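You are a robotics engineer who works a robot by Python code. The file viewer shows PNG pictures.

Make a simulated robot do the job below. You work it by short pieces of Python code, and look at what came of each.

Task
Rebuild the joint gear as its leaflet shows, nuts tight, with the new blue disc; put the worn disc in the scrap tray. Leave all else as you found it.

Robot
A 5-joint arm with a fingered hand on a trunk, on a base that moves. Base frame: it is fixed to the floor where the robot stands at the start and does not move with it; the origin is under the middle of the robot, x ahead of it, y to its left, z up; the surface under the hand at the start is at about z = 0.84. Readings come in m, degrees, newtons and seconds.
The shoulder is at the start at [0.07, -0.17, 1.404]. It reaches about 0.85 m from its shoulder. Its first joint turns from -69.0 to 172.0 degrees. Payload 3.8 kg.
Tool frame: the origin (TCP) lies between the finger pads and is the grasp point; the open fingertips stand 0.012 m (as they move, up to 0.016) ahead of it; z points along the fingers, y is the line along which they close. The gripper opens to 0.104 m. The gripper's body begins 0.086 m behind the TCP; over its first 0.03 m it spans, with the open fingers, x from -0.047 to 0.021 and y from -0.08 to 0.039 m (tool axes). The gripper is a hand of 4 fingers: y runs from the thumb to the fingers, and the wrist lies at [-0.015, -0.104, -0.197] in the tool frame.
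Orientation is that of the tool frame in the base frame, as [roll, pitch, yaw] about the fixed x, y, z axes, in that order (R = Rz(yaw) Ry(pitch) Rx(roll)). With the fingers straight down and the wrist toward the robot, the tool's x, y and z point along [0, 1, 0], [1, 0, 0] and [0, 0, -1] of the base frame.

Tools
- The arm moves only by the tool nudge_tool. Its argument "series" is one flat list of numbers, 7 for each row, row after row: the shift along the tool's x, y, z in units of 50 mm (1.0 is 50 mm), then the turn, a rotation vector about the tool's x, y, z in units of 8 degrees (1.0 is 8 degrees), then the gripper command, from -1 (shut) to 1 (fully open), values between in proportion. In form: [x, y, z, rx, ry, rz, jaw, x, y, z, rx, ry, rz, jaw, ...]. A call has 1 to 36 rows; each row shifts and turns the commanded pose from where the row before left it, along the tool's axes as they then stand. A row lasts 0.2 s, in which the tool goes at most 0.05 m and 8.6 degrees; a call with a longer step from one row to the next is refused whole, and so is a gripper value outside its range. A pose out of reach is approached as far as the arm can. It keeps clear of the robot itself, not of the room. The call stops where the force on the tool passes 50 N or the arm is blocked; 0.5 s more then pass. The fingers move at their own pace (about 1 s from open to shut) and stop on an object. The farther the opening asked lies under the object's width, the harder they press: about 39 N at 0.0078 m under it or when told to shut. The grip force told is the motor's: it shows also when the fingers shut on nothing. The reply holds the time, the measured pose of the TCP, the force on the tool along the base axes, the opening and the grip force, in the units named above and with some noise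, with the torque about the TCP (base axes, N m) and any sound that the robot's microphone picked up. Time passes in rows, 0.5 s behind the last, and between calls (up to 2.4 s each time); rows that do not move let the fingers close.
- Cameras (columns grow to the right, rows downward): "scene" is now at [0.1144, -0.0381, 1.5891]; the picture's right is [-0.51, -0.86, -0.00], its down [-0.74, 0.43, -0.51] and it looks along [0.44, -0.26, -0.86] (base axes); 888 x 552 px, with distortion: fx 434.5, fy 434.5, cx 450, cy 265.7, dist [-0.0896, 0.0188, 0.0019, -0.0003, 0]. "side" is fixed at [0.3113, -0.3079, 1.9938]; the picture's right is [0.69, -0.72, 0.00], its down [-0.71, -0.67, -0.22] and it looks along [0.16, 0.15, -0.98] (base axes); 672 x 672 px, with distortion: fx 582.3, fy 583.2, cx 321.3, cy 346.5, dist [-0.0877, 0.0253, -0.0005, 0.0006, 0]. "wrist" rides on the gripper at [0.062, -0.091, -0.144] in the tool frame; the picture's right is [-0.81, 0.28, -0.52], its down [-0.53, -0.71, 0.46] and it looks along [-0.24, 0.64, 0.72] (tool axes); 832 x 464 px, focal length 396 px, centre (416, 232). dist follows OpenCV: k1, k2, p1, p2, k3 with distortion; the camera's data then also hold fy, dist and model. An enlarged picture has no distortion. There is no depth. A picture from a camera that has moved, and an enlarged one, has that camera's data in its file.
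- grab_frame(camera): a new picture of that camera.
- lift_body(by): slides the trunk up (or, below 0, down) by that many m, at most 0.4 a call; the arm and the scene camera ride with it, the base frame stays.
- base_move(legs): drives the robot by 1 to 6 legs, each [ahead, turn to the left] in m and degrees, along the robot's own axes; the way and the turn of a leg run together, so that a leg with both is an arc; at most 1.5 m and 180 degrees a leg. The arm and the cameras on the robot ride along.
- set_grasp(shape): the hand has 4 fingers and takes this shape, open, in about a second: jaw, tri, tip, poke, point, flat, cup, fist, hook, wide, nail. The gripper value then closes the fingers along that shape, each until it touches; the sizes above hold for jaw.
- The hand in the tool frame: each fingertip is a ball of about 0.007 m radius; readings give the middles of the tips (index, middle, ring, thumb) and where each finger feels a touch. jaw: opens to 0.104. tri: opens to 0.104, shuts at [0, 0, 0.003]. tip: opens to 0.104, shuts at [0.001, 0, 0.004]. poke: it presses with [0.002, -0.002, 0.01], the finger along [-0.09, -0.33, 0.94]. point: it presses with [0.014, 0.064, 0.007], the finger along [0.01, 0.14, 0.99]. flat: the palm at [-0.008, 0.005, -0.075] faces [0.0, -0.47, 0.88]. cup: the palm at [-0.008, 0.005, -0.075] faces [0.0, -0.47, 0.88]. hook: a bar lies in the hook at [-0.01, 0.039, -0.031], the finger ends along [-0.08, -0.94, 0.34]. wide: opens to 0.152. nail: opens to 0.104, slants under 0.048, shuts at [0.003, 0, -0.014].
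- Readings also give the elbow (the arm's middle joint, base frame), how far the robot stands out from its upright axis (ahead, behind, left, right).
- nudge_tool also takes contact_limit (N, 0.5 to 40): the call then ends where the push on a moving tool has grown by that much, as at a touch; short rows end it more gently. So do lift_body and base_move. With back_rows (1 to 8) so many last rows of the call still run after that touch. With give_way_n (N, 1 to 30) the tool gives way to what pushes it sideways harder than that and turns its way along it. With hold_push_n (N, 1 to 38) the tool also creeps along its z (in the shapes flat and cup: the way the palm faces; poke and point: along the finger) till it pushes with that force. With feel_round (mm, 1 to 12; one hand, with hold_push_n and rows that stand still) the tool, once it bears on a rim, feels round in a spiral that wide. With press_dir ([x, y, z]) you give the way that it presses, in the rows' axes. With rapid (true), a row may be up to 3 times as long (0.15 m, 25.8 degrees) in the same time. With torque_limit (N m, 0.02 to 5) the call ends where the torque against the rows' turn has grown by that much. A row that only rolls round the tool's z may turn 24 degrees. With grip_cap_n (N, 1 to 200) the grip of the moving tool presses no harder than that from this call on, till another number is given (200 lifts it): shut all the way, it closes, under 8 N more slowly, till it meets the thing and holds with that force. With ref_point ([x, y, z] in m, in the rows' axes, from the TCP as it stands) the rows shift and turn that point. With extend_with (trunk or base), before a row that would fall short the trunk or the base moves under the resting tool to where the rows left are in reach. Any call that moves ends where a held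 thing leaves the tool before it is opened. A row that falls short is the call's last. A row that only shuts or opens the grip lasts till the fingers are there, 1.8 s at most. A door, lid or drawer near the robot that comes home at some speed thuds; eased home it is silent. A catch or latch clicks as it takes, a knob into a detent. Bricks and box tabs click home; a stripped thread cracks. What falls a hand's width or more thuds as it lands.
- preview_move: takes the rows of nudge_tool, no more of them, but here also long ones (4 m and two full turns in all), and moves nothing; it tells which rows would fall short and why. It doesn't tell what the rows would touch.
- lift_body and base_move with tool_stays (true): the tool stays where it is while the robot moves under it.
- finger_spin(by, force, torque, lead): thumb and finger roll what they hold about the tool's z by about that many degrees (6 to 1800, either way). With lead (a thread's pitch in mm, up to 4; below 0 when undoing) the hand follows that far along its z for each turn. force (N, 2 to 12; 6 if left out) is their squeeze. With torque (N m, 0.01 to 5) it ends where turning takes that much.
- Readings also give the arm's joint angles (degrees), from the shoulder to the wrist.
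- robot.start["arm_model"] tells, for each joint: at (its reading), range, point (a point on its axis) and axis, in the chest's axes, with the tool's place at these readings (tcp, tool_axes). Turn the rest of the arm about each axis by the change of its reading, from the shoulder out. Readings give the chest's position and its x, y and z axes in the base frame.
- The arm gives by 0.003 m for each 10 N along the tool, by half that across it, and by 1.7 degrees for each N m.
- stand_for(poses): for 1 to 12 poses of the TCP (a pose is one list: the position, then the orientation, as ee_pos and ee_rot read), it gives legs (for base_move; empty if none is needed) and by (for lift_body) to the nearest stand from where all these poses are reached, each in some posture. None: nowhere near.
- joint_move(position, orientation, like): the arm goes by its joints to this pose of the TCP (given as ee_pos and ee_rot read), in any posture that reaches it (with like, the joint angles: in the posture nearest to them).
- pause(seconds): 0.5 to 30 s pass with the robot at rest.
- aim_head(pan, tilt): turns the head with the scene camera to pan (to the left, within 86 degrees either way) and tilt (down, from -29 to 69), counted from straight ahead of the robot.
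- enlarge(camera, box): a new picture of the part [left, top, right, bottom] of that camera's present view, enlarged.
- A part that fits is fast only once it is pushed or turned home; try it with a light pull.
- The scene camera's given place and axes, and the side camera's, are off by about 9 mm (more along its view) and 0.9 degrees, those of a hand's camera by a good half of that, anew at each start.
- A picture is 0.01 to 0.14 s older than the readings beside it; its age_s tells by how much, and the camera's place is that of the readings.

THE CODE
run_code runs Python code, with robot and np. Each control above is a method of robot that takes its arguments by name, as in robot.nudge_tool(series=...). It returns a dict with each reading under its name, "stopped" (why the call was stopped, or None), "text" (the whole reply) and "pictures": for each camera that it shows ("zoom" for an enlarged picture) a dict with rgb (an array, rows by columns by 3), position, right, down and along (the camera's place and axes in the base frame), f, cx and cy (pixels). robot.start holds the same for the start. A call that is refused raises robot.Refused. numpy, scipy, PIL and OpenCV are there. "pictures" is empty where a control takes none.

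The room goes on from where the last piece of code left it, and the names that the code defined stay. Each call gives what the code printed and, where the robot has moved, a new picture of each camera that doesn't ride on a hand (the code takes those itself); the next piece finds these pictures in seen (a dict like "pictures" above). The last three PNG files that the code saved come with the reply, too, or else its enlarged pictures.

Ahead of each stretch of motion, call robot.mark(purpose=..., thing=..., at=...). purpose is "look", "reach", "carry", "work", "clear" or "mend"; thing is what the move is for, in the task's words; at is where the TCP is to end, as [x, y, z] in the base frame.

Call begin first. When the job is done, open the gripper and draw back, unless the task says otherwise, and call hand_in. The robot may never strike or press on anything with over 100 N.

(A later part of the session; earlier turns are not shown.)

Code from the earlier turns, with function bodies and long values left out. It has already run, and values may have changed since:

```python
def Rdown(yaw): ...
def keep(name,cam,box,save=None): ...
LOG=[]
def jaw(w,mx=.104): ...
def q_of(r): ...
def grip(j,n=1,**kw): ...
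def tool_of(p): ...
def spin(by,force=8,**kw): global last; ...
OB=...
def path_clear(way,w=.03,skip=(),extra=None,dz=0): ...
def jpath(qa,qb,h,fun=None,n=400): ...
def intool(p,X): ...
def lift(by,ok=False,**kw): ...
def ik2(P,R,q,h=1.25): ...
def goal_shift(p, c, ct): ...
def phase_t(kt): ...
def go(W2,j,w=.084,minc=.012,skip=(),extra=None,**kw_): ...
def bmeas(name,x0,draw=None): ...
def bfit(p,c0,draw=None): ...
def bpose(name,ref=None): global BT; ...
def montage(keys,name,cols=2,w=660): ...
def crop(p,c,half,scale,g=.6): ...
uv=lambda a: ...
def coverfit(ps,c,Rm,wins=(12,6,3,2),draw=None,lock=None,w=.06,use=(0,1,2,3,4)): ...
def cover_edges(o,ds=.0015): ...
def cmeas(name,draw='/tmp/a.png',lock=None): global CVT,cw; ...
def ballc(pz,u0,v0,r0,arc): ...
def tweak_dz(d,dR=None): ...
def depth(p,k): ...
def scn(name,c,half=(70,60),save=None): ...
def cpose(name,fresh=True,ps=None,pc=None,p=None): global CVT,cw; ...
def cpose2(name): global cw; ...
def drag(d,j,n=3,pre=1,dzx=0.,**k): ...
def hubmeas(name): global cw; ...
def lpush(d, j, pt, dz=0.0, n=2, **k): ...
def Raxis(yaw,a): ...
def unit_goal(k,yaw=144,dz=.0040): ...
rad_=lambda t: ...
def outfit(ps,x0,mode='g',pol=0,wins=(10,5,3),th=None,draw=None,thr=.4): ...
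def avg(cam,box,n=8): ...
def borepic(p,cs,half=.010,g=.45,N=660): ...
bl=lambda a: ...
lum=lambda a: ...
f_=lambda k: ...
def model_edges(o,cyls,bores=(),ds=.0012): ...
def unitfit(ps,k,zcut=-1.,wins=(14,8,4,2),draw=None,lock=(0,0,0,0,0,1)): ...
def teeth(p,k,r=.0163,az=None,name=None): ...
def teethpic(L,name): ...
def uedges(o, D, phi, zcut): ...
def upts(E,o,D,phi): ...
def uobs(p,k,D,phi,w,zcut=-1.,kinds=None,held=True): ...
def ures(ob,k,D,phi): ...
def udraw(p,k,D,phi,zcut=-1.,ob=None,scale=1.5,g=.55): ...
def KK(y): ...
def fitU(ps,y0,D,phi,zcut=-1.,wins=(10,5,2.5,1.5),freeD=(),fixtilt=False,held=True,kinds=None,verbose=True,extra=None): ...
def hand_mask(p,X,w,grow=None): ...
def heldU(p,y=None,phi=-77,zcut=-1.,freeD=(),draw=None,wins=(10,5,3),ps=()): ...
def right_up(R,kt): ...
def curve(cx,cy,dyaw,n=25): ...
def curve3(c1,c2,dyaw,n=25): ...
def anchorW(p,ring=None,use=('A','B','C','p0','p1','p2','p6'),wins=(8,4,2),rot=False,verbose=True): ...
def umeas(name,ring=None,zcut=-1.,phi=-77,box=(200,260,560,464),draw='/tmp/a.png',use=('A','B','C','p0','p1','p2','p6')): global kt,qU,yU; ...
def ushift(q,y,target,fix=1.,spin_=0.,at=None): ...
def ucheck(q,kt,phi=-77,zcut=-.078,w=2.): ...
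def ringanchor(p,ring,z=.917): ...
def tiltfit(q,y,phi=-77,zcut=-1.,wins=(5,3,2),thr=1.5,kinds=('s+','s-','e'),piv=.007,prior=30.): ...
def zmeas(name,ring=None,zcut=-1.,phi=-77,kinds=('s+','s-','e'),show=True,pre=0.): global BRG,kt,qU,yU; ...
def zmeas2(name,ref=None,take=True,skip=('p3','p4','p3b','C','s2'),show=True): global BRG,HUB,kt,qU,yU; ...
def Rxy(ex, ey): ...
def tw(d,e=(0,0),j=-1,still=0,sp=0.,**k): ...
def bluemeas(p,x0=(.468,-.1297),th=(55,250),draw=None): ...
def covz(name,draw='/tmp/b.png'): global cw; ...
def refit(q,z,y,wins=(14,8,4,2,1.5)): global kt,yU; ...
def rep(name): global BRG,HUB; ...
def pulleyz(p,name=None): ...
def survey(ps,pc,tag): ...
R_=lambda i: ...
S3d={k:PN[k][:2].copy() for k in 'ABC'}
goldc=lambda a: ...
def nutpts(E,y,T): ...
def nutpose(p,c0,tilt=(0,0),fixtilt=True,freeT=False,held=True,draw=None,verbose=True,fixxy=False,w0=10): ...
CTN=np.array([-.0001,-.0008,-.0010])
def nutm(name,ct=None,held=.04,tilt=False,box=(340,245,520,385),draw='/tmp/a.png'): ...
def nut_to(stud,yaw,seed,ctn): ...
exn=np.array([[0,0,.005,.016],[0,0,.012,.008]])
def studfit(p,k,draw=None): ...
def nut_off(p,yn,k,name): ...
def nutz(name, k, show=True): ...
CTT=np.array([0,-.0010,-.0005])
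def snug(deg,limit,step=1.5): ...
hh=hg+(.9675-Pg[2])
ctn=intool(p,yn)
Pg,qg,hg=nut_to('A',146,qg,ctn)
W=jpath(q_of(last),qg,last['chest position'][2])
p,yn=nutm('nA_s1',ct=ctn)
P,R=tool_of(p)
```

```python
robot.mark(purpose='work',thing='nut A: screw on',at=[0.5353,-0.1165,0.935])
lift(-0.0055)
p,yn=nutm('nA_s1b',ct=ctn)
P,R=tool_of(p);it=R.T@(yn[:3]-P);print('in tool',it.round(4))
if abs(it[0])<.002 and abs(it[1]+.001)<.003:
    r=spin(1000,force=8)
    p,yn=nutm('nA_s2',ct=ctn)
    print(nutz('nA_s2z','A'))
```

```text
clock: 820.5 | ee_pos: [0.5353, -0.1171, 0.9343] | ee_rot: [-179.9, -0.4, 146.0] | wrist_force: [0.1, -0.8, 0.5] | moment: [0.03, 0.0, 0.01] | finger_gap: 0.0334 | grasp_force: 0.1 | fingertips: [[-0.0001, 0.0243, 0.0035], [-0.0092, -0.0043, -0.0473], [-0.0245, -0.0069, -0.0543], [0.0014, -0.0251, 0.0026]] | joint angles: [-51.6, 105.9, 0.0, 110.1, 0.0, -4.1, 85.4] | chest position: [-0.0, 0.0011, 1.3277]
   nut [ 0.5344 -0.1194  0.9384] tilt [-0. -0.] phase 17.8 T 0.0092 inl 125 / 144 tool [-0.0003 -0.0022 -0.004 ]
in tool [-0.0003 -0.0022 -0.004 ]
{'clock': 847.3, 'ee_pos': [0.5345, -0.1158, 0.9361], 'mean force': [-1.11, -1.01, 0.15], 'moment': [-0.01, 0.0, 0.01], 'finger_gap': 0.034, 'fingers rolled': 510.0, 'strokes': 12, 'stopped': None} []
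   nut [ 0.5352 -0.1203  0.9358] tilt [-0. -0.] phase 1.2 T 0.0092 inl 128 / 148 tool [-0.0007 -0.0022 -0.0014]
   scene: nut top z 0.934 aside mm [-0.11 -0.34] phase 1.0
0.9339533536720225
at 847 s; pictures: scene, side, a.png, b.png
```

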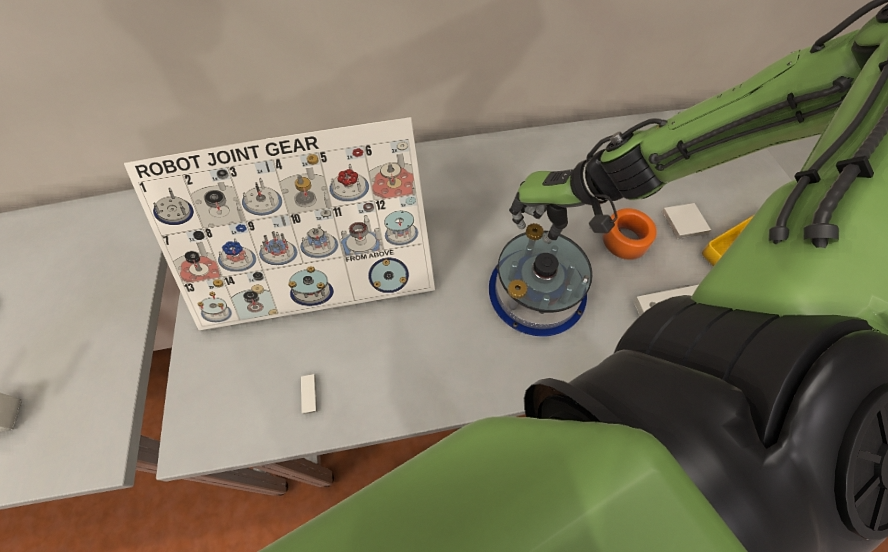

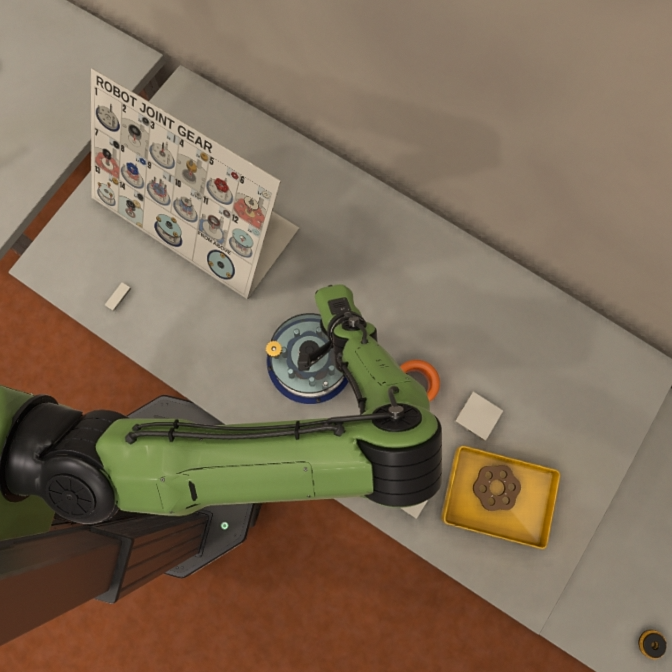

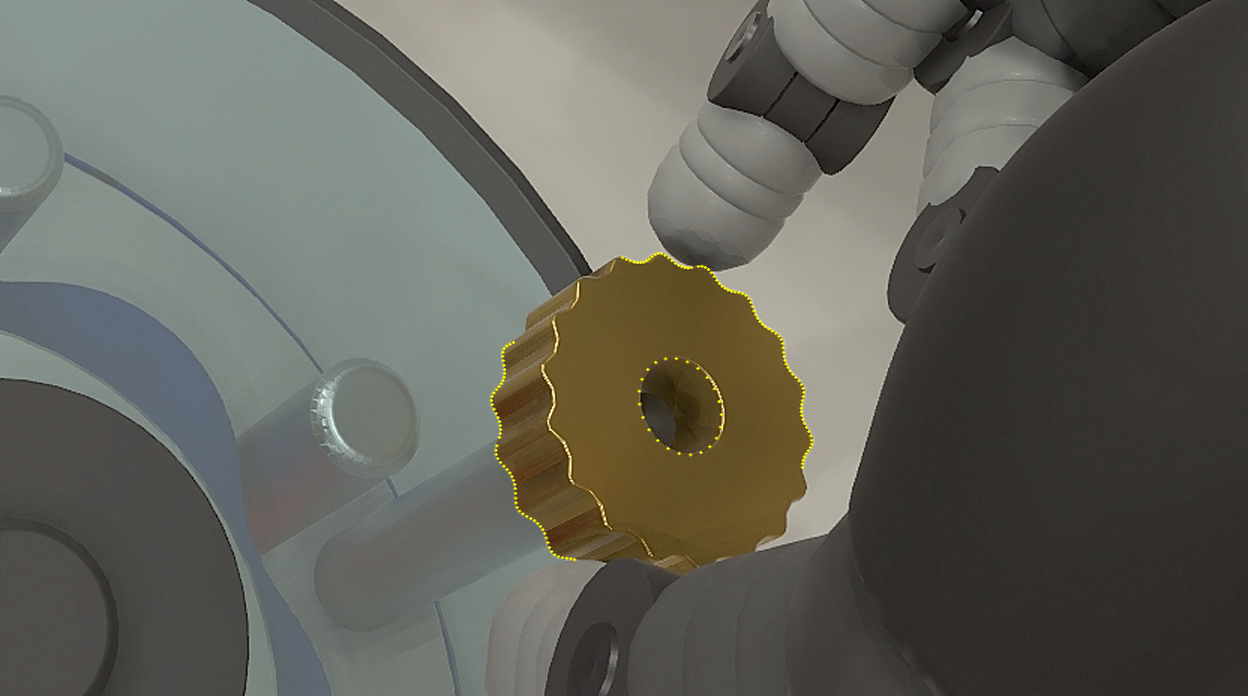

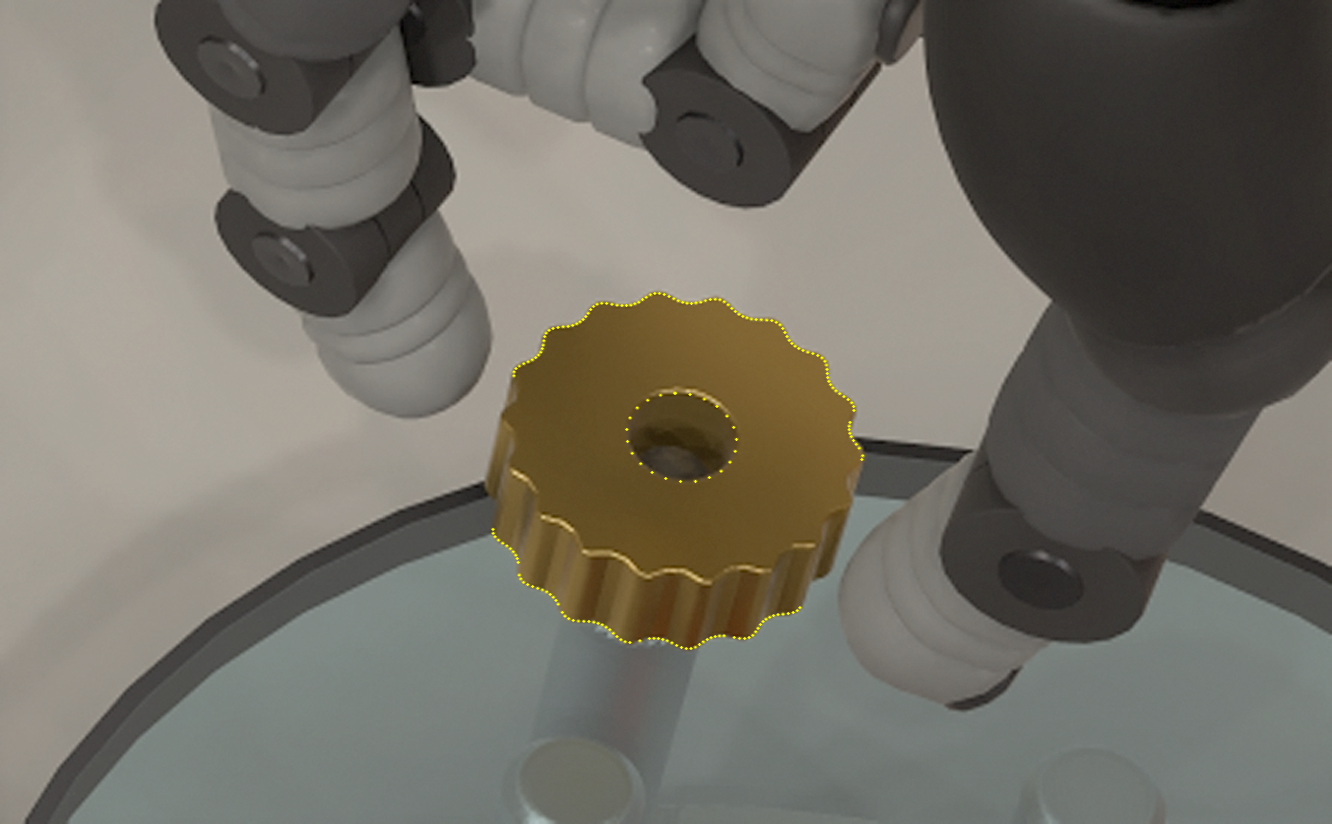

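```python
r=spin(400,force=8)
p,yn=nutm('nA_s3',ct=ctn)
print(nutz('nA_s3z','A'))
print(last['text'][-500:])
```

```text
{'clock': 864.3, 'ee_pos': [0.5344, -0.1158, 0.9362], 'mean force': [-0.49, -0.9, -0.07], 'moment': [-0.03, 0.01, 0.01], 'finger_gap': 0.0316, 'fingers rolled': 277.0, 'strokes': 7, 'stopped': 'it turns too hard, or the strokes slip, at about 0.19 N m'} []
   nut [ 0.5349 -0.1202  0.9351] tilt [-0.  0.] phase 10.2 T 0.0092 inl 124 / 143 tool [-0.0005 -0.0022 -0.0007]
   scene: nut top z 0.9331 aside mm [-0.11 -0.33] phase 10.2
0.9330626615069458
 -0.0264, 0.0031]]
joint angles: [-51.6, 105.9, 0.0, 110.2, 0.0, -4.2, 85.4]
elbow: [0.3872, -0.3482, 1.3637]
trunk travel left (down, up): [-0.778, 0.162]
robot x, y, heading: [0.0025, -0.0016, 30.3]
stands out: [0.455, 0.272, 0.309, 0.567]
chest position: [-0.0005, 0.0012, 1.3279]
chest axes: [[0.8651, 0.5016, 0.0001], [-0.5016, 0.8651, 0.0002], [0.0, -0.0002, 1.0]]
head pan, tilt: [-30.4, 59.1]
fingers rolled: 277.0
strokes: 7
stopped: it turns too hard, or the strokes slip, at about 0.19 N m
at 864 s; pictures: scene, side, a.png, b.png
```

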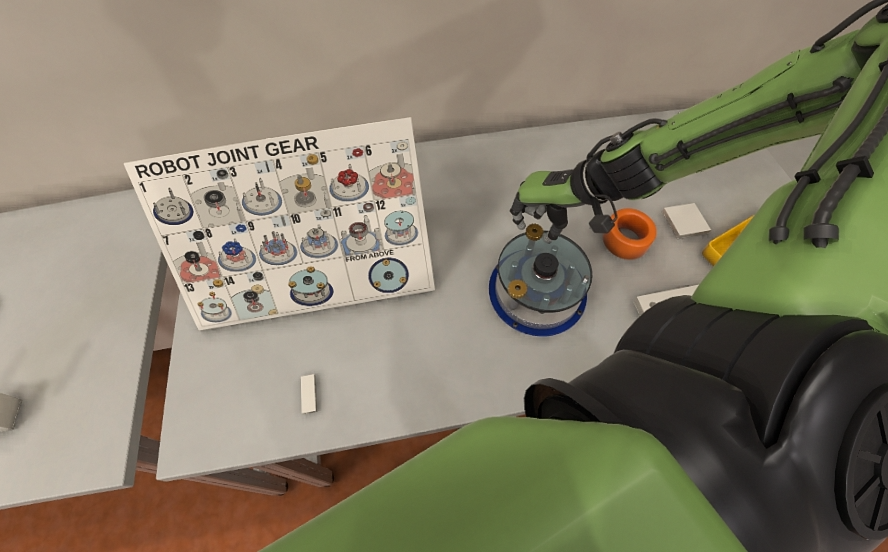

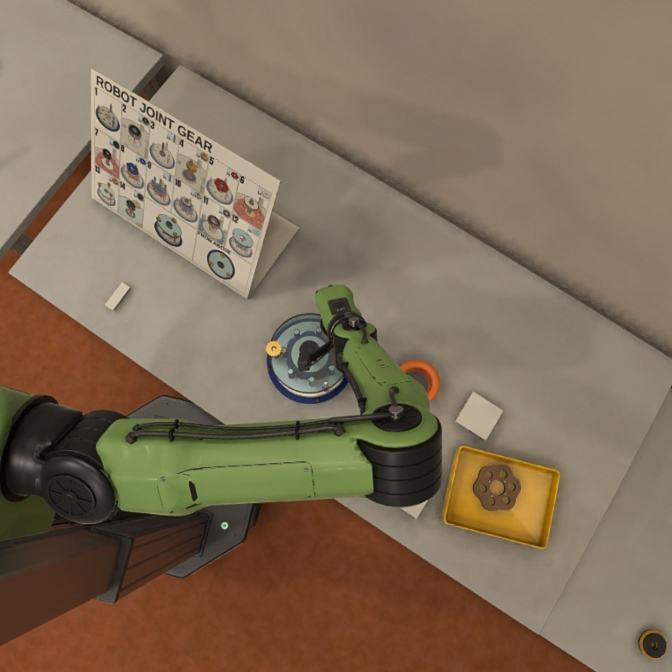

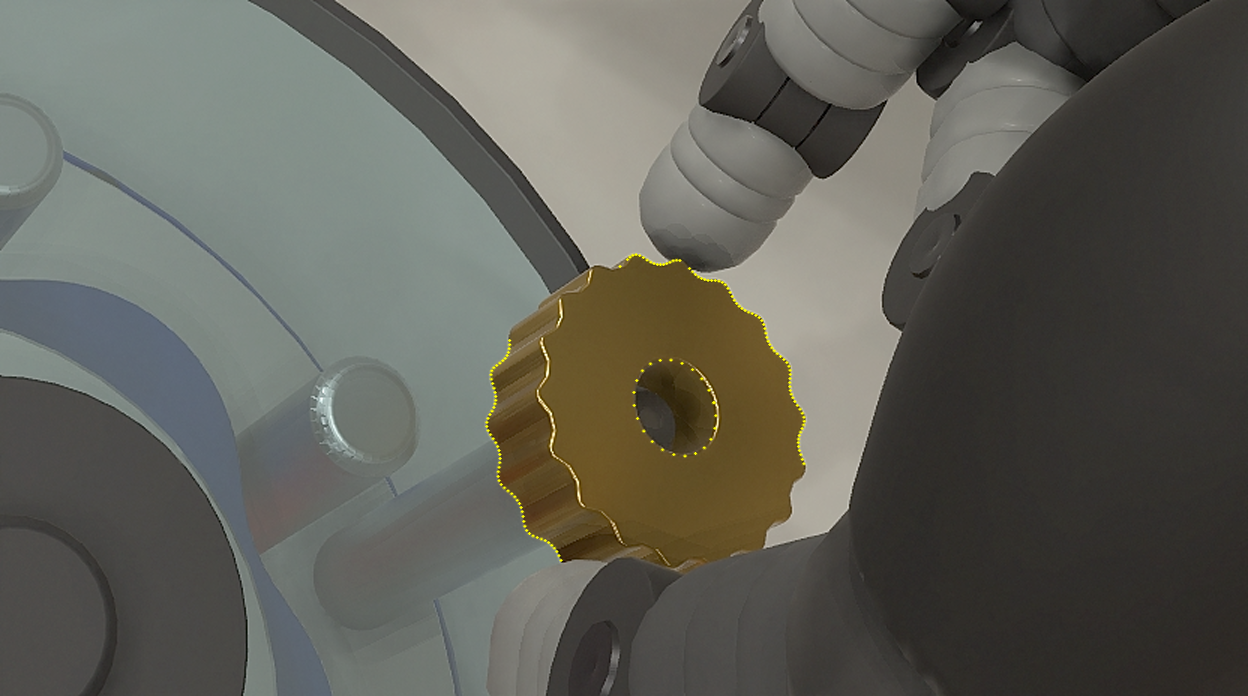

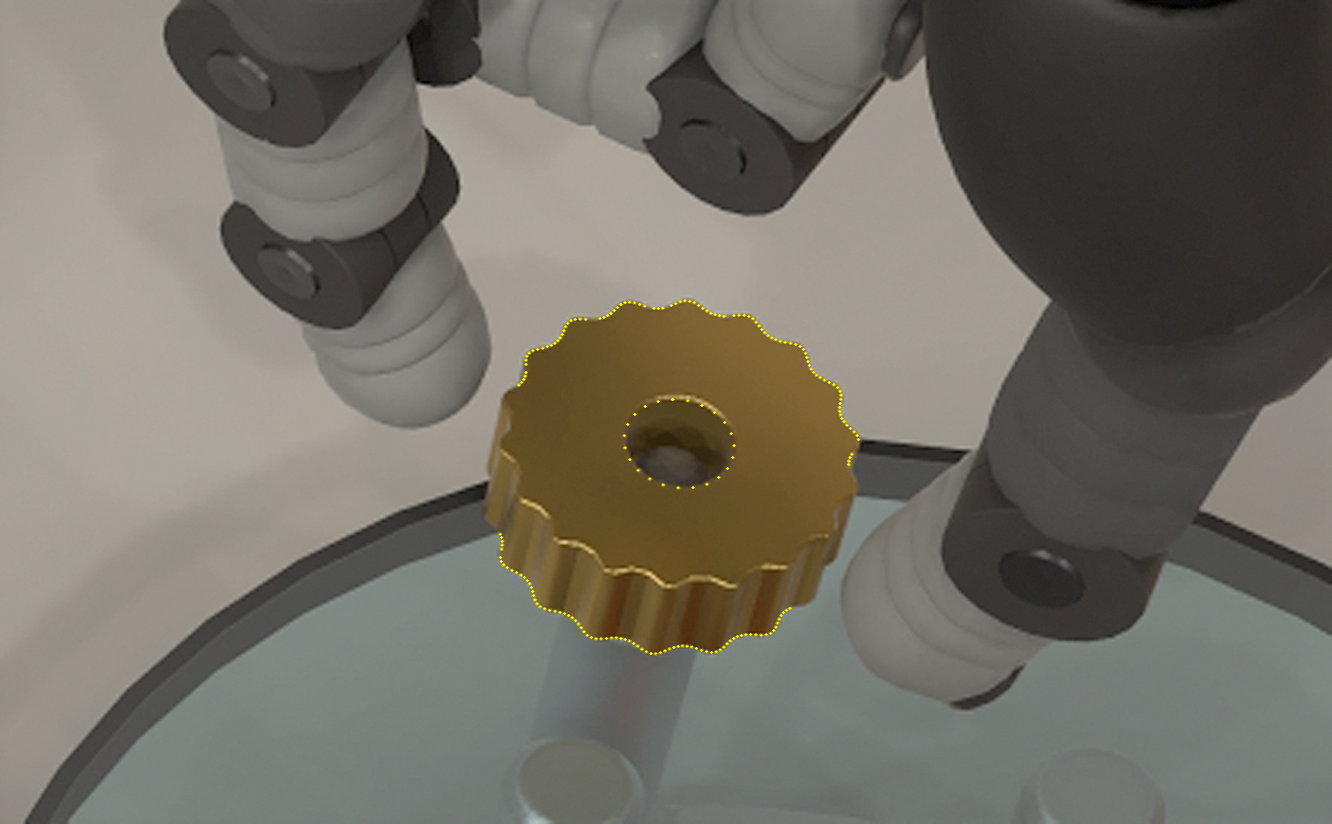

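```python
for i,l in enumerate(LOG[-32:]):
    print(i,{k:l.get(k) for k in ['clock','ee_pos','ee_rot','moment','finger_gap','grasp_force','fingers rolled','stopped']})
d=goal_shift(p,yn[:3],CTT);print('shift mm',(d*1000).round(2), tweak_dz(d[:2],np.eye(3)))
```

```text
0 {'clock': 676.0, 'ee_pos': [0.4008, -0.3234, 0.9099], 'ee_rot': [179.9, 0.0, 130.0], 'moment': [0.0, -0.01, 0.0], 'finger_gap': 0.023, 'grasp_force': 5.6, 'fingers rolled': None, 'stopped': None}
1 {'clock': 678.2, 'ee_pos': [0.4287, -0.0772, 1.0872], 'ee_rot': [180.0, -0.2, 134.8], 'moment': [-0.02, 0.0, -0.01], 'finger_gap': 0.0231, 'grasp_force': 6.2, 'fingers rolled': None, 'stopped': None}
2 {'clock': 680.1, 'ee_pos': [0.4284, -0.0787, 0.967], 'ee_rot': [179.8, -0.4, 134.9], 'moment': [0.03, -0.01, -0.01], 'finger_gap': 0.0231, 'grasp_force': 5.9, 'fingers rolled': None, 'stopped': None}
3 {'clock': 680.8, 'ee_pos': [0.4263, -0.078, 0.967], 'ee_rot': [179.8, -0.3, 134.9], 'moment': [0.0, 0.01, -0.02], 'finger_gap': 0.0231, 'grasp_force': 6.5, 'fingers rolled': None, 'stopped': None}
4 {'clock': 681.1, 'ee_pos': [0.4266, -0.0772, 0.9677], 'ee_rot': [179.9, -0.3, 134.9], 'moment': [0.01, 0.02, 0.01], 'finger_gap': 0.0231, 'grasp_force': 6.0, 'fingers rolled': None, 'stopped': None}
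5 {'clock': 682.1, 'ee_pos': [0.4268, -0.0778, 0.9467], 'ee_rot': [179.8, -0.3, 134.9], 'moment': [-0.02, -0.02, 0.01], 'finger_gap': 0.0231, 'grasp_force': 6.0, 'fingers rolled': None, 'stopped': None}
6 {'clock': 683.4, 'ee_pos': [0.4276, -0.078, 0.9417], 'ee_rot': [179.9, -0.4, 134.9], 'moment': [0.0, 0.03, -0.01], 'finger_gap': 0.0224, 'grasp_force': 6.1, 'fingers rolled': None, 'stopped': 'the force on the tool changed by as much as was asked; the commanded pose is now the measured one'}
7 {'clock': 703.9, 'ee_pos': [0.4277, -0.0783, 0.9419], 'ee_rot': [179.9, -0.3, 134.9], 'moment': [0.01, 0.05, 0.04], 'finger_gap': 0.0309, 'grasp_force': 0.0, 'fingers rolled': 378.0, 'stopped': None}
8 {'clock': 704.7, 'ee_pos': [0.4269, -0.0779, 0.9352], 'ee_rot': [179.8, -0.2, 134.9], 'moment': [0.0, 0.03, 0.0], 'finger_gap': 0.0321, 'grasp_force': 0.2, 'fingers rolled': None, 'stopped': None}
9 {'clock': 731.4, 'ee_pos': [0.4269, -0.0782, 0.9352], 'ee_rot': [179.8, -0.3, 134.8], 'moment': [0.01, 0.03, -0.03], 'finger_gap': 0.0302, 'grasp_force': 0.1, 'fingers rolled': 475.0, 'stopped': None}
10 {'clock': 775.3, 'ee_pos': [0.4171, -0.0696, 0.93], 'ee_rot': [-180.0, -0.6, 149.9], 'moment': [-0.03, 0.06, -0.01], 'finger_gap': 0.0453, 'grasp_force': 0.0, 'fingers rolled': 281.0, 'stopped': 'it turns too hard, or the strokes slip, at about 0.07 N m'}
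11 {'clock': 776.2, 'ee_pos': [0.4192, -0.0698, 0.9446], 'ee_rot': [179.8, -0.7, 149.9], 'moment': [0.03, 0.04, 0.0], 'finger_gap': 0.044, 'grasp_force': 0.0, 'fingers rolled': None, 'stopped': None}
12 {'clock': 777.2, 'ee_pos': [0.429, -0.0779, 0.9349], 'ee_rot': [179.9, 0.0, 168.1], 'moment': [-0.02, 0.03, 0.02], 'finger_gap': 0.0409, 'grasp_force': 0.0, 'fingers rolled': None, 'stopped': None}
13 {'clock': 777.8, 'ee_pos': [0.4253, -0.079, 0.9335], 'ee_rot': [179.9, 0.1, 168.0], 'moment': [-0.01, -0.01, 0.0], 'finger_gap': 0.0357, 'grasp_force': 0.0, 'fingers rolled': None, 'stopped': None}
14 {'clock': 779.5, 'ee_pos': [0.4258, -0.079, 0.9332], 'ee_rot': [179.9, -0.1, 167.8], 'moment': [0.01, 0.0, -0.06], 'finger_gap': 0.0222, 'grasp_force': 22.2, 'fingers rolled': None, 'stopped': None}
15 {'clock': 782.4, 'ee_pos': [0.4255, -0.0794, 0.9335], 'ee_rot': [180.0, 0.0, 156.3], 'moment': [-0.01, 0.0, 0.19], 'finger_gap': 0.0206, 'grasp_force': 21.9, 'fingers rolled': None, 'stopped': 'stopped in row 8: the torque grew by the amount asked; the commanded pose is now the measured one'}
16 {'clock': 782.9, 'ee_pos': [0.4254, -0.0794, 0.9335], 'ee_rot': [180.0, 0.0, 156.3], 'moment': [0.04, -0.01, 0.19], 'finger_gap': 0.0206, 'grasp_force': 21.7, 'fingers rolled': None, 'stopped': None}
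17 {'clock': 784.4, 'ee_pos': [0.4253, -0.079, 0.9344], 'ee_rot': [179.8, 0.0, 156.0], 'moment': [0.04, 0.0, -0.06], 'finger_gap': 0.0411, 'grasp_force': 0.0, 'fingers rolled': None, 'stopped': None}
18 {'clock': 785.5, 'ee_pos': [0.4263, -0.0787, 0.9653], 'ee_rot': [179.8, 0.0, 156.0], 'moment': [0.02, 0.02, -0.01], 'finger_gap': 0.0411, 'grasp_force': 0.0, 'fingers rolled': None, 'stopped': None}
19 {'clock': 787.3, 'ee_pos': [0.6409, -0.0981, 1.0651], 'ee_rot': [179.9, 0.1, 146.2], 'moment': [0.01, -0.01, 0.0], 'finger_gap': 0.0426, 'grasp_force': 0.1, 'fingers rolled': None, 'stopped': None}
20 {'clock': 789.9, 'ee_pos': [0.6412, -0.0973, 0.8858], 'ee_rot': [179.9, 0.2, 146.2], 'moment': [-0.02, -0.02, 0.01], 'finger_gap': 0.0426, 'grasp_force': 0.1, 'fingers rolled': None, 'stopped': None}
21 {'clock': 790.5, 'ee_pos': [0.6407, -0.0985, 0.8837], 'ee_rot': [-180.0, 0.2, 146.0], 'moment': [-0.01, 0.0, -0.04], 'finger_gap': 0.0387, 'grasp_force': 0.1, 'fingers rolled': None, 'stopped': None}
22 {'clock': 791.5, 'ee_pos': [0.6392, -0.0968, 0.8561], 'ee_rot': [-180.0, 0.2, 146.0], 'moment': [0.01, 0.0, 0.02], 'finger_gap': 0.0394, 'grasp_force': 0.1, 'fingers rolled': None, 'stopped': None}
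23 {'clock': 793.0, 'ee_pos': [0.6396, -0.0987, 0.8536], 'ee_rot': [179.9, 0.1, 146.2], 'moment': [-0.03, 0.01, 0.03], 'finger_gap': 0.0218, 'grasp_force': 6.5, 'fingers rolled': None, 'stopped': None}
24 {'clock': 795.9, 'ee_pos': [0.6386, -0.0983, 1.0559], 'ee_rot': [179.9, 0.1, 146.2], 'moment': [0.02, 0.0, -0.01], 'finger_gap': 0.0222, 'grasp_force': 6.1, 'fingers rolled': None, 'stopped': None}
25 {'clock': 797.1, 'ee_pos': [0.5358, -0.117, 0.9661], 'ee_rot': [-180.0, -0.3, 146.0], 'moment': [-0.02, 0.02, -0.01], 'finger_gap': 0.0223, 'grasp_force': 5.8, 'fingers rolled': None, 'stopped': None}
26 {'clock': 798.0, 'ee_pos': [0.5363, -0.1155, 0.9474], 'ee_rot': [-179.9, -0.3, 146.0], 'moment': [-0.02, -0.02, 0.0], 'finger_gap': 0.0223, 'grasp_force': 5.7, 'fingers rolled': None, 'stopped': None}
27 {'clock': 799.3, 'ee_pos': [0.5351, -0.1175, 0.9388], 'ee_rot': [-179.9, -0.4, 146.0], 'moment': [0.04, 0.0, 0.0], 'finger_gap': 0.024, 'grasp_force': 6.5, 'fingers rolled': None, 'stopped': 'the force on the tool changed by as much as was asked; the commanded pose is now the measured one'}
28 {'clock': 819.8, 'ee_pos': [0.5353, -0.1158, 0.9405], 'ee_rot': [-179.9, -0.4, 146.0], 'moment': [0.0, -0.01, 0.0], 'finger_gap': 0.0304, 'grasp_force': 0.1, 'fingers rolled': 379.0, 'stopped': None}
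29 {'clock': 820.5, 'ee_pos': [0.5353, -0.1171, 0.9343], 'ee_rot': [-179.9, -0.4, 146.0], 'moment': [0.03, 0.0, 0.01], 'finger_gap': 0.0334, 'grasp_force': 0.1, 'fingers rolled': None, 'stopped': None}
30 {'clock': 847.3, 'ee_pos': [0.5345, -0.1158, 0.9361], 'ee_rot': [-179.8, -0.3, 146.0], 'moment': [-0.01, 0.0, 0.01], 'finger_gap': 0.034, 'grasp_force': 0.1, 'fingers rolled': 510.0, 'stopped': None}
31 {'clock': 864.3, 'ee_pos': [0.5344, -0.1158, 0.9362], 'ee_rot': [-179.8, -0.2, 146.0], 'moment': [-0.03, 0.01, 0.01], 'finger_gap': 0.0316, 'grasp_force': 0.2, 'fingers rolled': 277.0, 'stopped': 'it turns too hard, or the strokes slip, at about 0.19 N m'}
shift mm [-0.21 -1.28  0.19] (-0.0010014225049348457, 4.4499043293379884e-13)
at 864 s; pictures: none, as the robot has not moved
```

```python
robot.mark(purpose='work',thing='nut A: tighten',at=[0.5342,-0.1171,0.935])
tw(d[:2],j=jaw(.032))
grip(-1,3,grip_cap_n=22)
p,yn=nutm('nA_g',ct=CTT)
print(last['moment'],last['wrist_force'])
```

```text
dz mm -1.0
clock: 864.8 | ee_pos: [0.5349, -0.1186, 0.9342] | ee_rot: [-179.9, -0.2, 146.0] | wrist_force: [0.3, 0.0, 0.8] | moment: [0.0, 0.02, -0.01] | finger_gap: 0.033 | grasp_force: 0.1 | fingertips: [[0.0005, 0.0234, 0.0027], [-0.0082, -0.0035, -0.0489], [-0.0255, -0.0073, -0.0556], [0.0003, -0.0237, 0.0031]] | joint angles: [-51.7, 105.6, 0.0, 110.0, 0.0, -4.1, 85.1] | joints allow a turn about the tool's z of: [20.0, 0.0] | chest position: [-0.0004, 0.0012, 1.3279]
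clock: 866.5 | ee_pos: [0.5327, -0.1169, 0.9331] | ee_rot: [-179.9, -0.4, 146.2] | wrist_force: [-4.2, 1.3, -0.5] | mean force: [-1.29, -0.27, 0.27] | moment: [-0.01, 0.02, 0.11] | finger_gap: 0.0206 | grasp_force: 21.9 | fingertips: [[0.0001, 0.0178, 0.0041], [-0.0082, -0.0042, -0.0564], [-0.025, -0.0062, -0.0642], [0.0, -0.0206, 0.003]] | touch: [[-0.0004, 0.0147, 0.004], -, -, [-0.001, -0.0148, 0.0031]] | joint angles: [-51.7, 105.5, 0.0, 110.2, 0.0, -4.0, 85.0] | joints allow a turn about the tool's z of: [20.0, 0.0] | chest position: [-0.0004, -0.0004, 1.3266]
   nut [ 0.5341 -0.1193  0.9331] tilt [-0. -0.] phase 10.0 T 0.0092 inl 96 / 113 tool [-0.0022 -0.0004 -0.0015]
[-0.01, 0.02, 0.11] [-4.2, 1.3, -0.5]
at 866 s; pictures: scene, side, a.png
```

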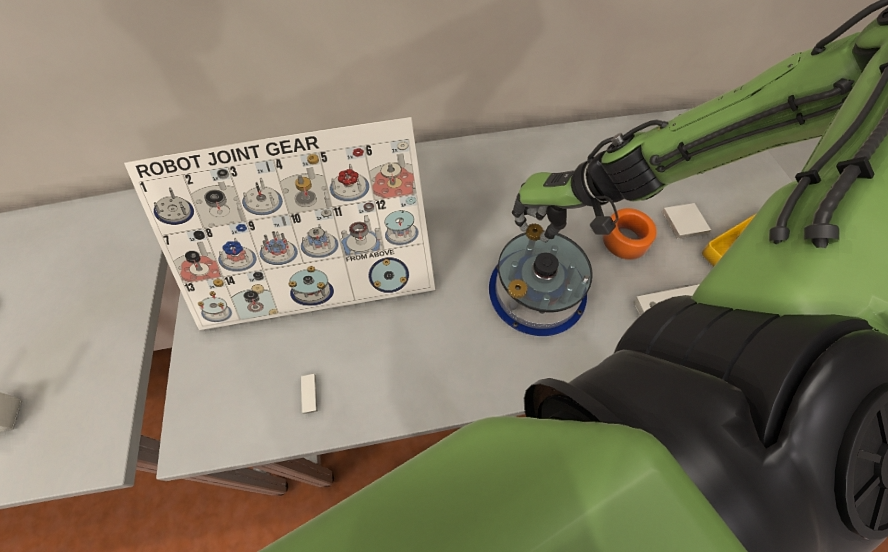

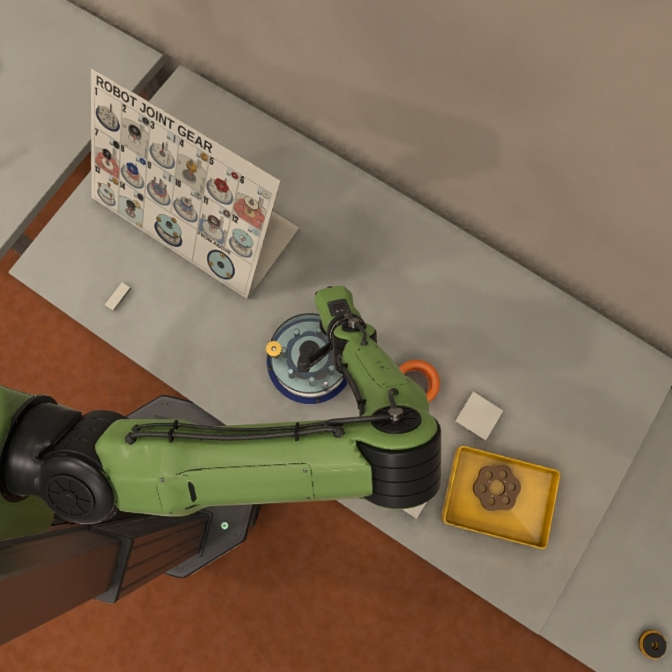

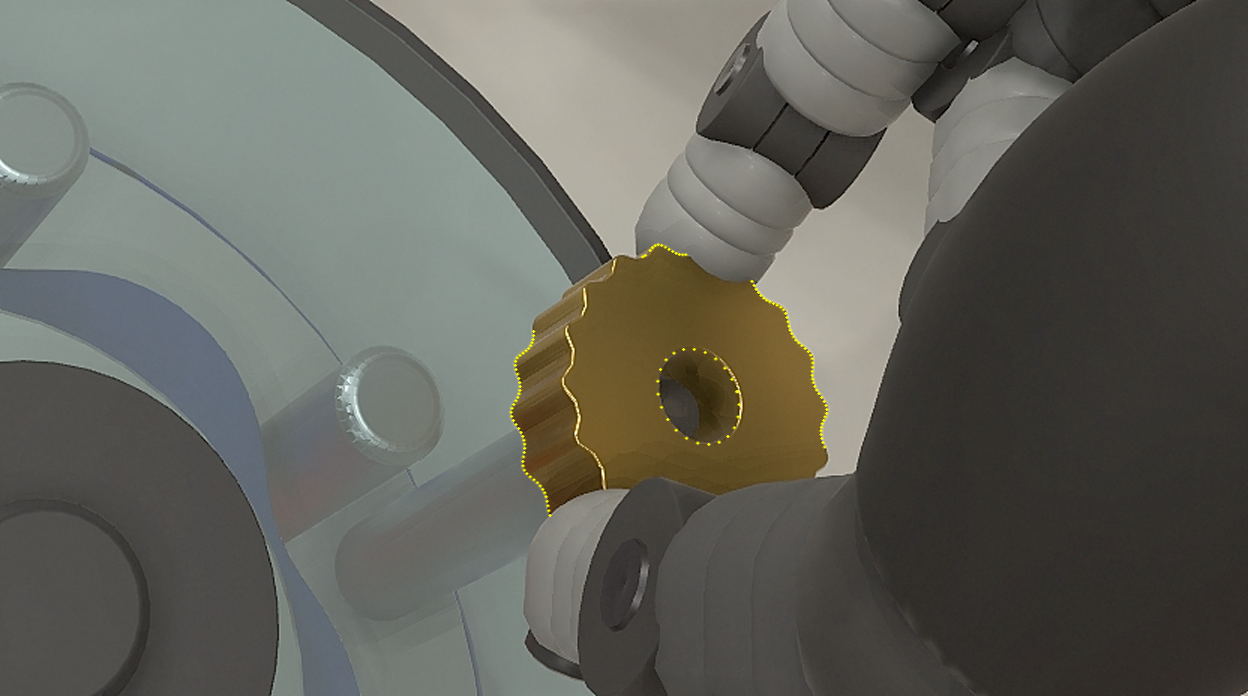

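```python
for i,l in enumerate(LOG):
    m=l.get('moment')
    if l.get('fingers rolled') is not None or (m is not None and abs(m[2])>.09 and l.get('shape') in('tip','nail')):
        print(i,{k:l.get(k) for k in ['clock','ee_pos','moment','grasp_force','fingers rolled','stopped']})
```

```text
38 {'clock': 84.3, 'ee_pos': [0.4457, -0.1937, 0.9346], 'moment': [0.03, 0.0, -0.01], 'grasp_force': 0.1, 'fingers rolled': -361.0, 'stopped': None}
39 {'clock': 87.4, 'ee_pos': [0.4456, -0.1952, 0.9356], 'moment': [-0.01, 0.0, -0.03], 'grasp_force': 7.9, 'fingers rolled': 0.0, 'stopped': 'the wrist has no room to roll'}
40 {'clock': 111.8, 'ee_pos': [0.4453, -0.1953, 0.9358], 'moment': [0.0, 0.01, -0.02], 'grasp_force': 0.0, 'fingers rolled': -390.0, 'stopped': None}
42 {'clock': 137.2, 'ee_pos': [0.4451, -0.1928, 0.9384], 'moment': [0.02, -0.02, 0.01], 'grasp_force': 0.1, 'fingers rolled': -391.0, 'stopped': None}
54 {'clock': 180.5, 'ee_pos': [0.4241, -0.0802, 0.9353], 'moment': [-0.01, 0.01, 0.0], 'grasp_force': 0.1, 'fingers rolled': -389.0, 'stopped': None}
55 {'clock': 205.2, 'ee_pos': [0.4241, -0.0804, 0.9351], 'moment': [0.0, -0.02, -0.02], 'grasp_force': 0.1, 'fingers rolled': -387.0, 'stopped': None}
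57 {'clock': 230.6, 'ee_pos': [0.4263, -0.0809, 0.9397], 'moment': [0.01, 0.02, 0.02], 'grasp_force': 0.0, 'fingers rolled': -372.0, 'stopped': None}
69 {'clock': 275.2, 'ee_pos': [0.5349, -0.1203, 0.9363], 'moment': [-0.02, 0.03, 0.0], 'grasp_force': 0.1, 'fingers rolled': -391.0, 'stopped': None}
70 {'clock': 299.6, 'ee_pos': [0.5349, -0.1204, 0.9362], 'moment': [-0.01, 0.01, 0.0], 'grasp_force': 0.1, 'fingers rolled': -387.0, 'stopped': None}
72 {'clock': 322.8, 'ee_pos': [0.5354, -0.1212, 0.939], 'moment': [0.01, -0.03, -0.01], 'grasp_force': 0.1, 'fingers rolled': -368.0, 'stopped': None}
268 {'clock': 631.2, 'ee_pos': [0.4927, -0.0791, 0.9282], 'moment': [-0.82, 0.48, -0.14], 'grasp_force': 0.1, 'fingers rolled': None, 'stopped': None}
312 {'clock': 703.9, 'ee_pos': [0.4277, -0.0783, 0.9419], 'moment': [0.01, 0.05, 0.04], 'grasp_force': 0.0, 'fingers rolled': 378.0, 'stopped': None}
314 {'clock': 731.4, 'ee_pos': [0.4269, -0.0782, 0.9352], 'moment': [0.01, 0.03, -0.03], 'grasp_force': 0.1, 'fingers rolled': 475.0, 'stopped': None}
315 {'clock': 775.3, 'ee_pos': [0.4171, -0.0696, 0.93], 'moment': [-0.03, 0.06, -0.01], 'grasp_force': 0.0, 'fingers rolled': 281.0, 'stopped': 'it turns too hard, or the strokes slip, at about 0.07 N m'}
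320 {'clock': 782.4, 'ee_pos': [0.4255, -0.0794, 0.9335], 'moment': [-0.01, 0.0, 0.19], 'grasp_force': 21.9, 'fingers rolled': None, 'stopped': 'stopped in row 8: the torque grew by the amount asked; the commanded pose is now the measured one'}
321 {'clock': 782.9, 'ee_pos': [0.4254, -0.0794, 0.9335], 'moment': [0.04, -0.01, 0.19], 'grasp_force': 21.7, 'fingers rolled': None, 'stopped': None}
333 {'clock': 819.8, 'ee_pos': [0.5353, -0.1158, 0.9405], 'moment': [0.0, -0.01, 0.0], 'grasp_force': 0.1, 'fingers rolled': 379.0, 'stopped': None}
335 {'clock': 847.3, 'ee_pos': [0.5345, -0.1158, 0.9361], 'moment': [-0.01, 0.0, 0.01], 'grasp_force': 0.1, 'fingers rolled': 510.0, 'stopped': None}
336 {'clock': 864.3, 'ee_pos': [0.5344, -0.1158, 0.9362], 'moment': [-0.03, 0.01, 0.01], 'grasp_force': 0.2, 'fingers rolled': 277.0, 'stopped': 'it turns too hard, or the strokes slip, at about 0.19 N m'}
338 {'clock': 866.5, 'ee_pos': [0.5327, -0.1169, 0.9331], 'moment': [-0.01, 0.02, 0.11], 'grasp_force': 21.9, 'fingers rolled': None, 'stopped': None}
at 866 s; pictures: none, as the robot has not moved
```

```python
ph0=np.degrees(yn[5])%20
snug(12,.10)
p,yn=nutm('nA_t',ct=CTT)
print('phase',ph0,np.degrees(yn[5])%20,last['moment'],last['wrist_force'],last['ee_rot'])
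print(nutz('nA_tz','A'))
```

```text
dz -0.62
clock: 868.5 | ee_pos: [0.5332, -0.117, 0.9329] | ee_rot: [-179.8, -0.5, 134.3] | wrist_force: [-1.7, -0.5, 1.0] | moment: [0.02, 0.03, 0.15] | finger_gap: 0.021 | grasp_force: 22.2 | fingertips: [[0.004, 0.0167, 0.0036], [-0.0082, -0.0021, -0.0582], [-0.0249, -0.0049, -0.0644], [-0.0022, -0.0207, 0.0032]] | touch: [[0.0023, 0.0138, 0.0043], -, -, [-0.0014, -0.0153, 0.0032]] | joint angles: [-51.7, 104.8, 0.0, 114.4, 0.0, -15.1, 93.7] | joints allow a turn about the tool's z of: [0.0, -10.0] | chest position: [-0.0005, -0.0005, 1.3266]
[]
   nut [ 0.5344 -0.1191  0.9334] tilt [-0. -0.] phase 9.6 T 0.0092 inl 110 / 124 tool [-0.0016 -0.0003 -0.0018]
phase 10.034532341333552 9.629242544591948 [0.02, 0.03, 0.15] [-1.7, -0.5, 1.0] [-179.8, -0.5, 134.3]
   scene: nut top z 0.9329 aside mm [-0.11 -0.33] phase 9.8
0.9329154269555542
at 868 s; pictures: scene, side, a.png, b.png
```

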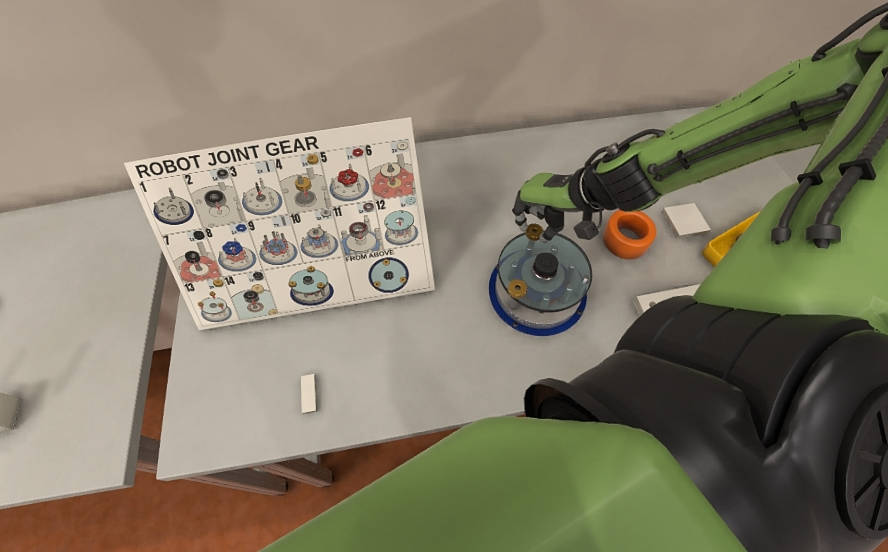

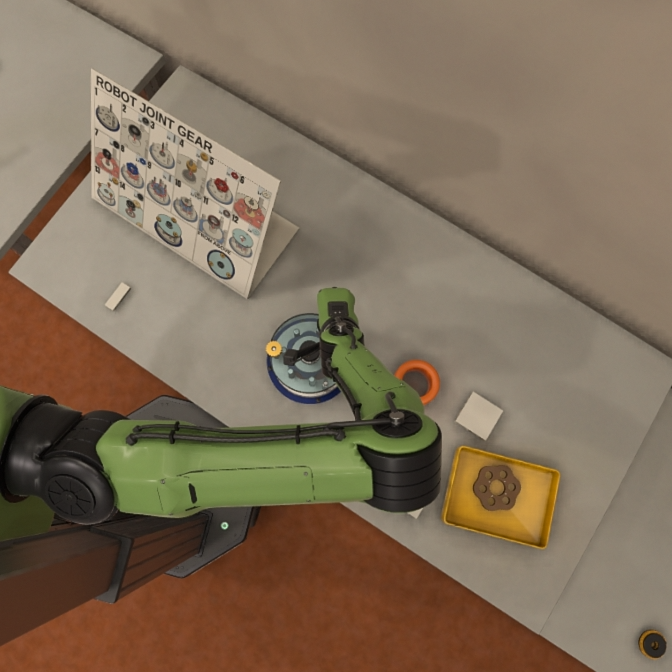

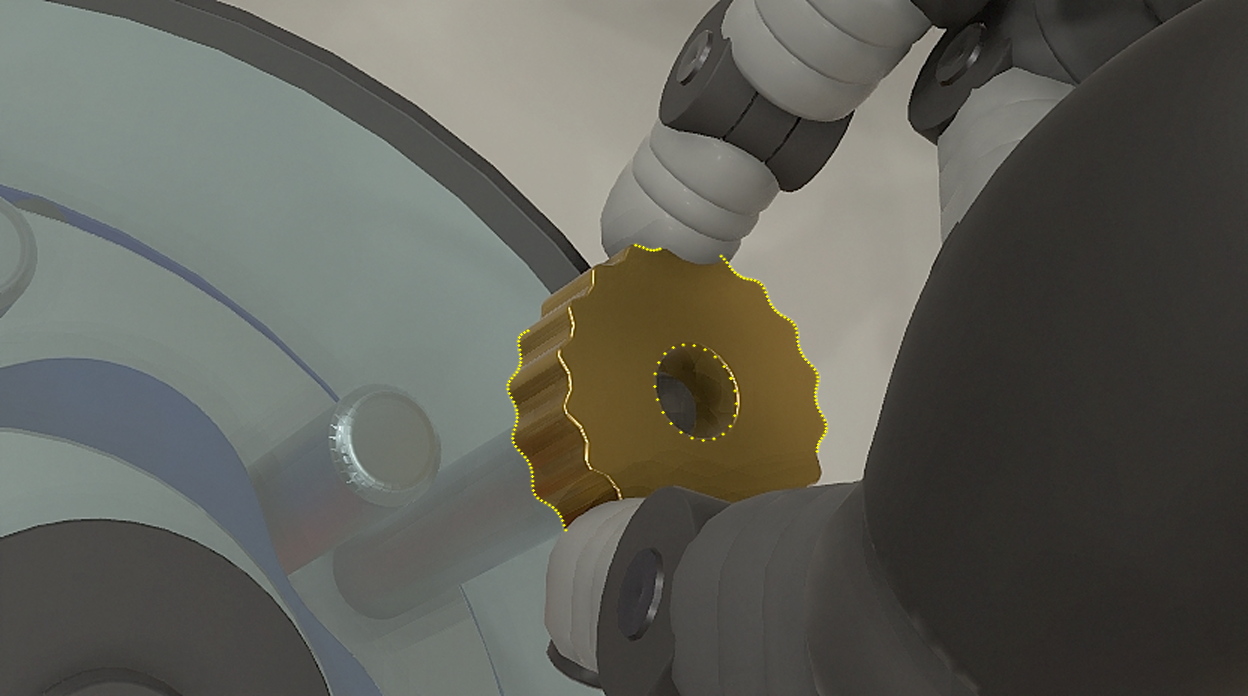

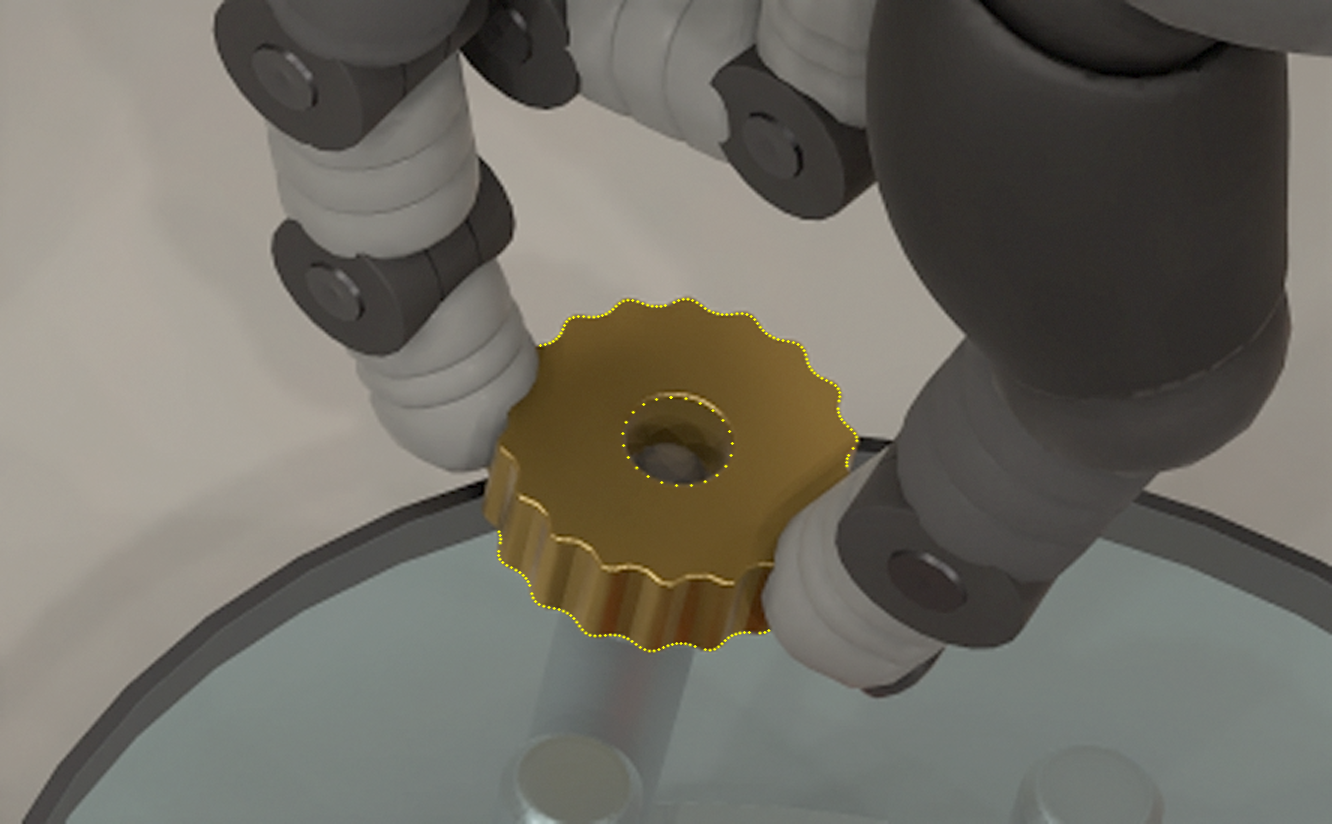

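```python
OB['nutA']=('c',np.array(S3d['A']),.015,.935)
Rg=Rdown(130);Pg=np.array([.4070,-.3684,.876])-Rg@CTN
qg,hg,e=ik2(Pg,Rg,np.array([-56.3,62.5,76.5,20.3,54.5]),1.432);print(Pg,qg.round(1),hg,e)
hup=hg+.033
Wt=jpath(q_of(last),qg,hup);print(len(Wt),path_clear(Wt,.042),Wt[-1][0])
assert e<.3 and hup<1.48
robot.mark(purpose='clear',thing='nut A',at=[0.533,-0.117,1.07])
grip(jaw(.042),1)
lift(hup-last['chest position'][2])
robot.mark(purpose='reach',thing='nut C',at=[float(x) for x in Pg])
Wt=jpath(q_of(last),qg,last['chest position'][2])
go(Wt,jaw(.042),w=.042)
p=keep('nC_app','wrist',(330,250,560,464));P,R=tool_of(p)
y=nutpose(p,np.array([.4070,-.3684,.876]),held=None,w0=40,verbose=True) if False else None
from PIL import Image
Image.fromarray(p['rgb']).save('/tmp/a.png')
```

```text
[ 0.4075 -0.3678  0.875 ] [-56.5  62.7  76.6  20.2  54.6] 1.4307935116645618 4.149034834980005e-13
10 {'nutC': 0.023, 'rack': 0.035} [ 0.4075 -0.3678  0.908 ]
clock: 870.0 | ee_pos: [0.5353, -0.1175, 0.9329] | ee_rot: [-179.9, -0.4, 134.2] | wrist_force: [0.0, -0.5, 0.6] | mean force: [-0.84, 0.13, 0.22] | moment: [-0.01, -0.01, 0.04] | finger_gap: 0.0415 | grasp_force: 0.0 | fingertips: [[0.0004, 0.0284, 0.0036], [-0.0092, -0.0047, -0.0479], [-0.0246, -0.0072, -0.0561], [-0.0001, -0.0293, 0.0025]] | joint angles: [-51.7, 104.8, 0.0, 114.3, 0.0, -15.3, 93.9] | joints allow a turn about the tool's z of: [0.0, -10.0] | chest position: [0.0001, -0.0004, 1.3266]
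clock: 872.1 | ee_pos: [0.5361, -0.1183, 1.0696] | ee_rot: [-179.9, -0.4, 134.2] | wrist_force: [0.1, 0.0, 1.4] | moment: [-0.02, 0.03, 0.01] | finger_gap: 0.0417 | grasp_force: 0.0 | fingertips: [[0.0, 0.0283, 0.0037], [-0.0095, -0.0038, -0.0465], [-0.0249, -0.007, -0.0547], [-0.0001, -0.0293, 0.0025]] | joint angles: [-51.6, 104.9, 0.0, 114.3, 0.0, -15.3, 94.0] | chest position: [0.0007, -0.0006, 1.463]
   path 9 {'nutC': 0.022, 'rack': 0.035} end [ 0.4075 -0.3678  0.9072]
clock: 874.4 | ee_pos: [0.4085, -0.3661, 0.9063] | ee_rot: [-179.9, -0.1, 130.2] | wrist_force: [0.1, 0.1, -0.2] | moment: [-0.01, -0.01, 0.02] | finger_gap: 0.0417 | grasp_force: 0.0 | fingertips: [[0.0, 0.0283, 0.0037], [-0.0095, -0.0038, -0.0465], [-0.0249, -0.007, -0.0547], [-0.0001, -0.0293, 0.0025]] | joint angles: [-56.7, 62.9, 0.0, 76.7, 0.0, 20.1, 54.6] | joints allow a turn about the tool's z of: [0.0, 0.0] | chest position: [0.0011, -0.0002, 1.4626]
at 874 s; pictures: scene, side, a.png
```

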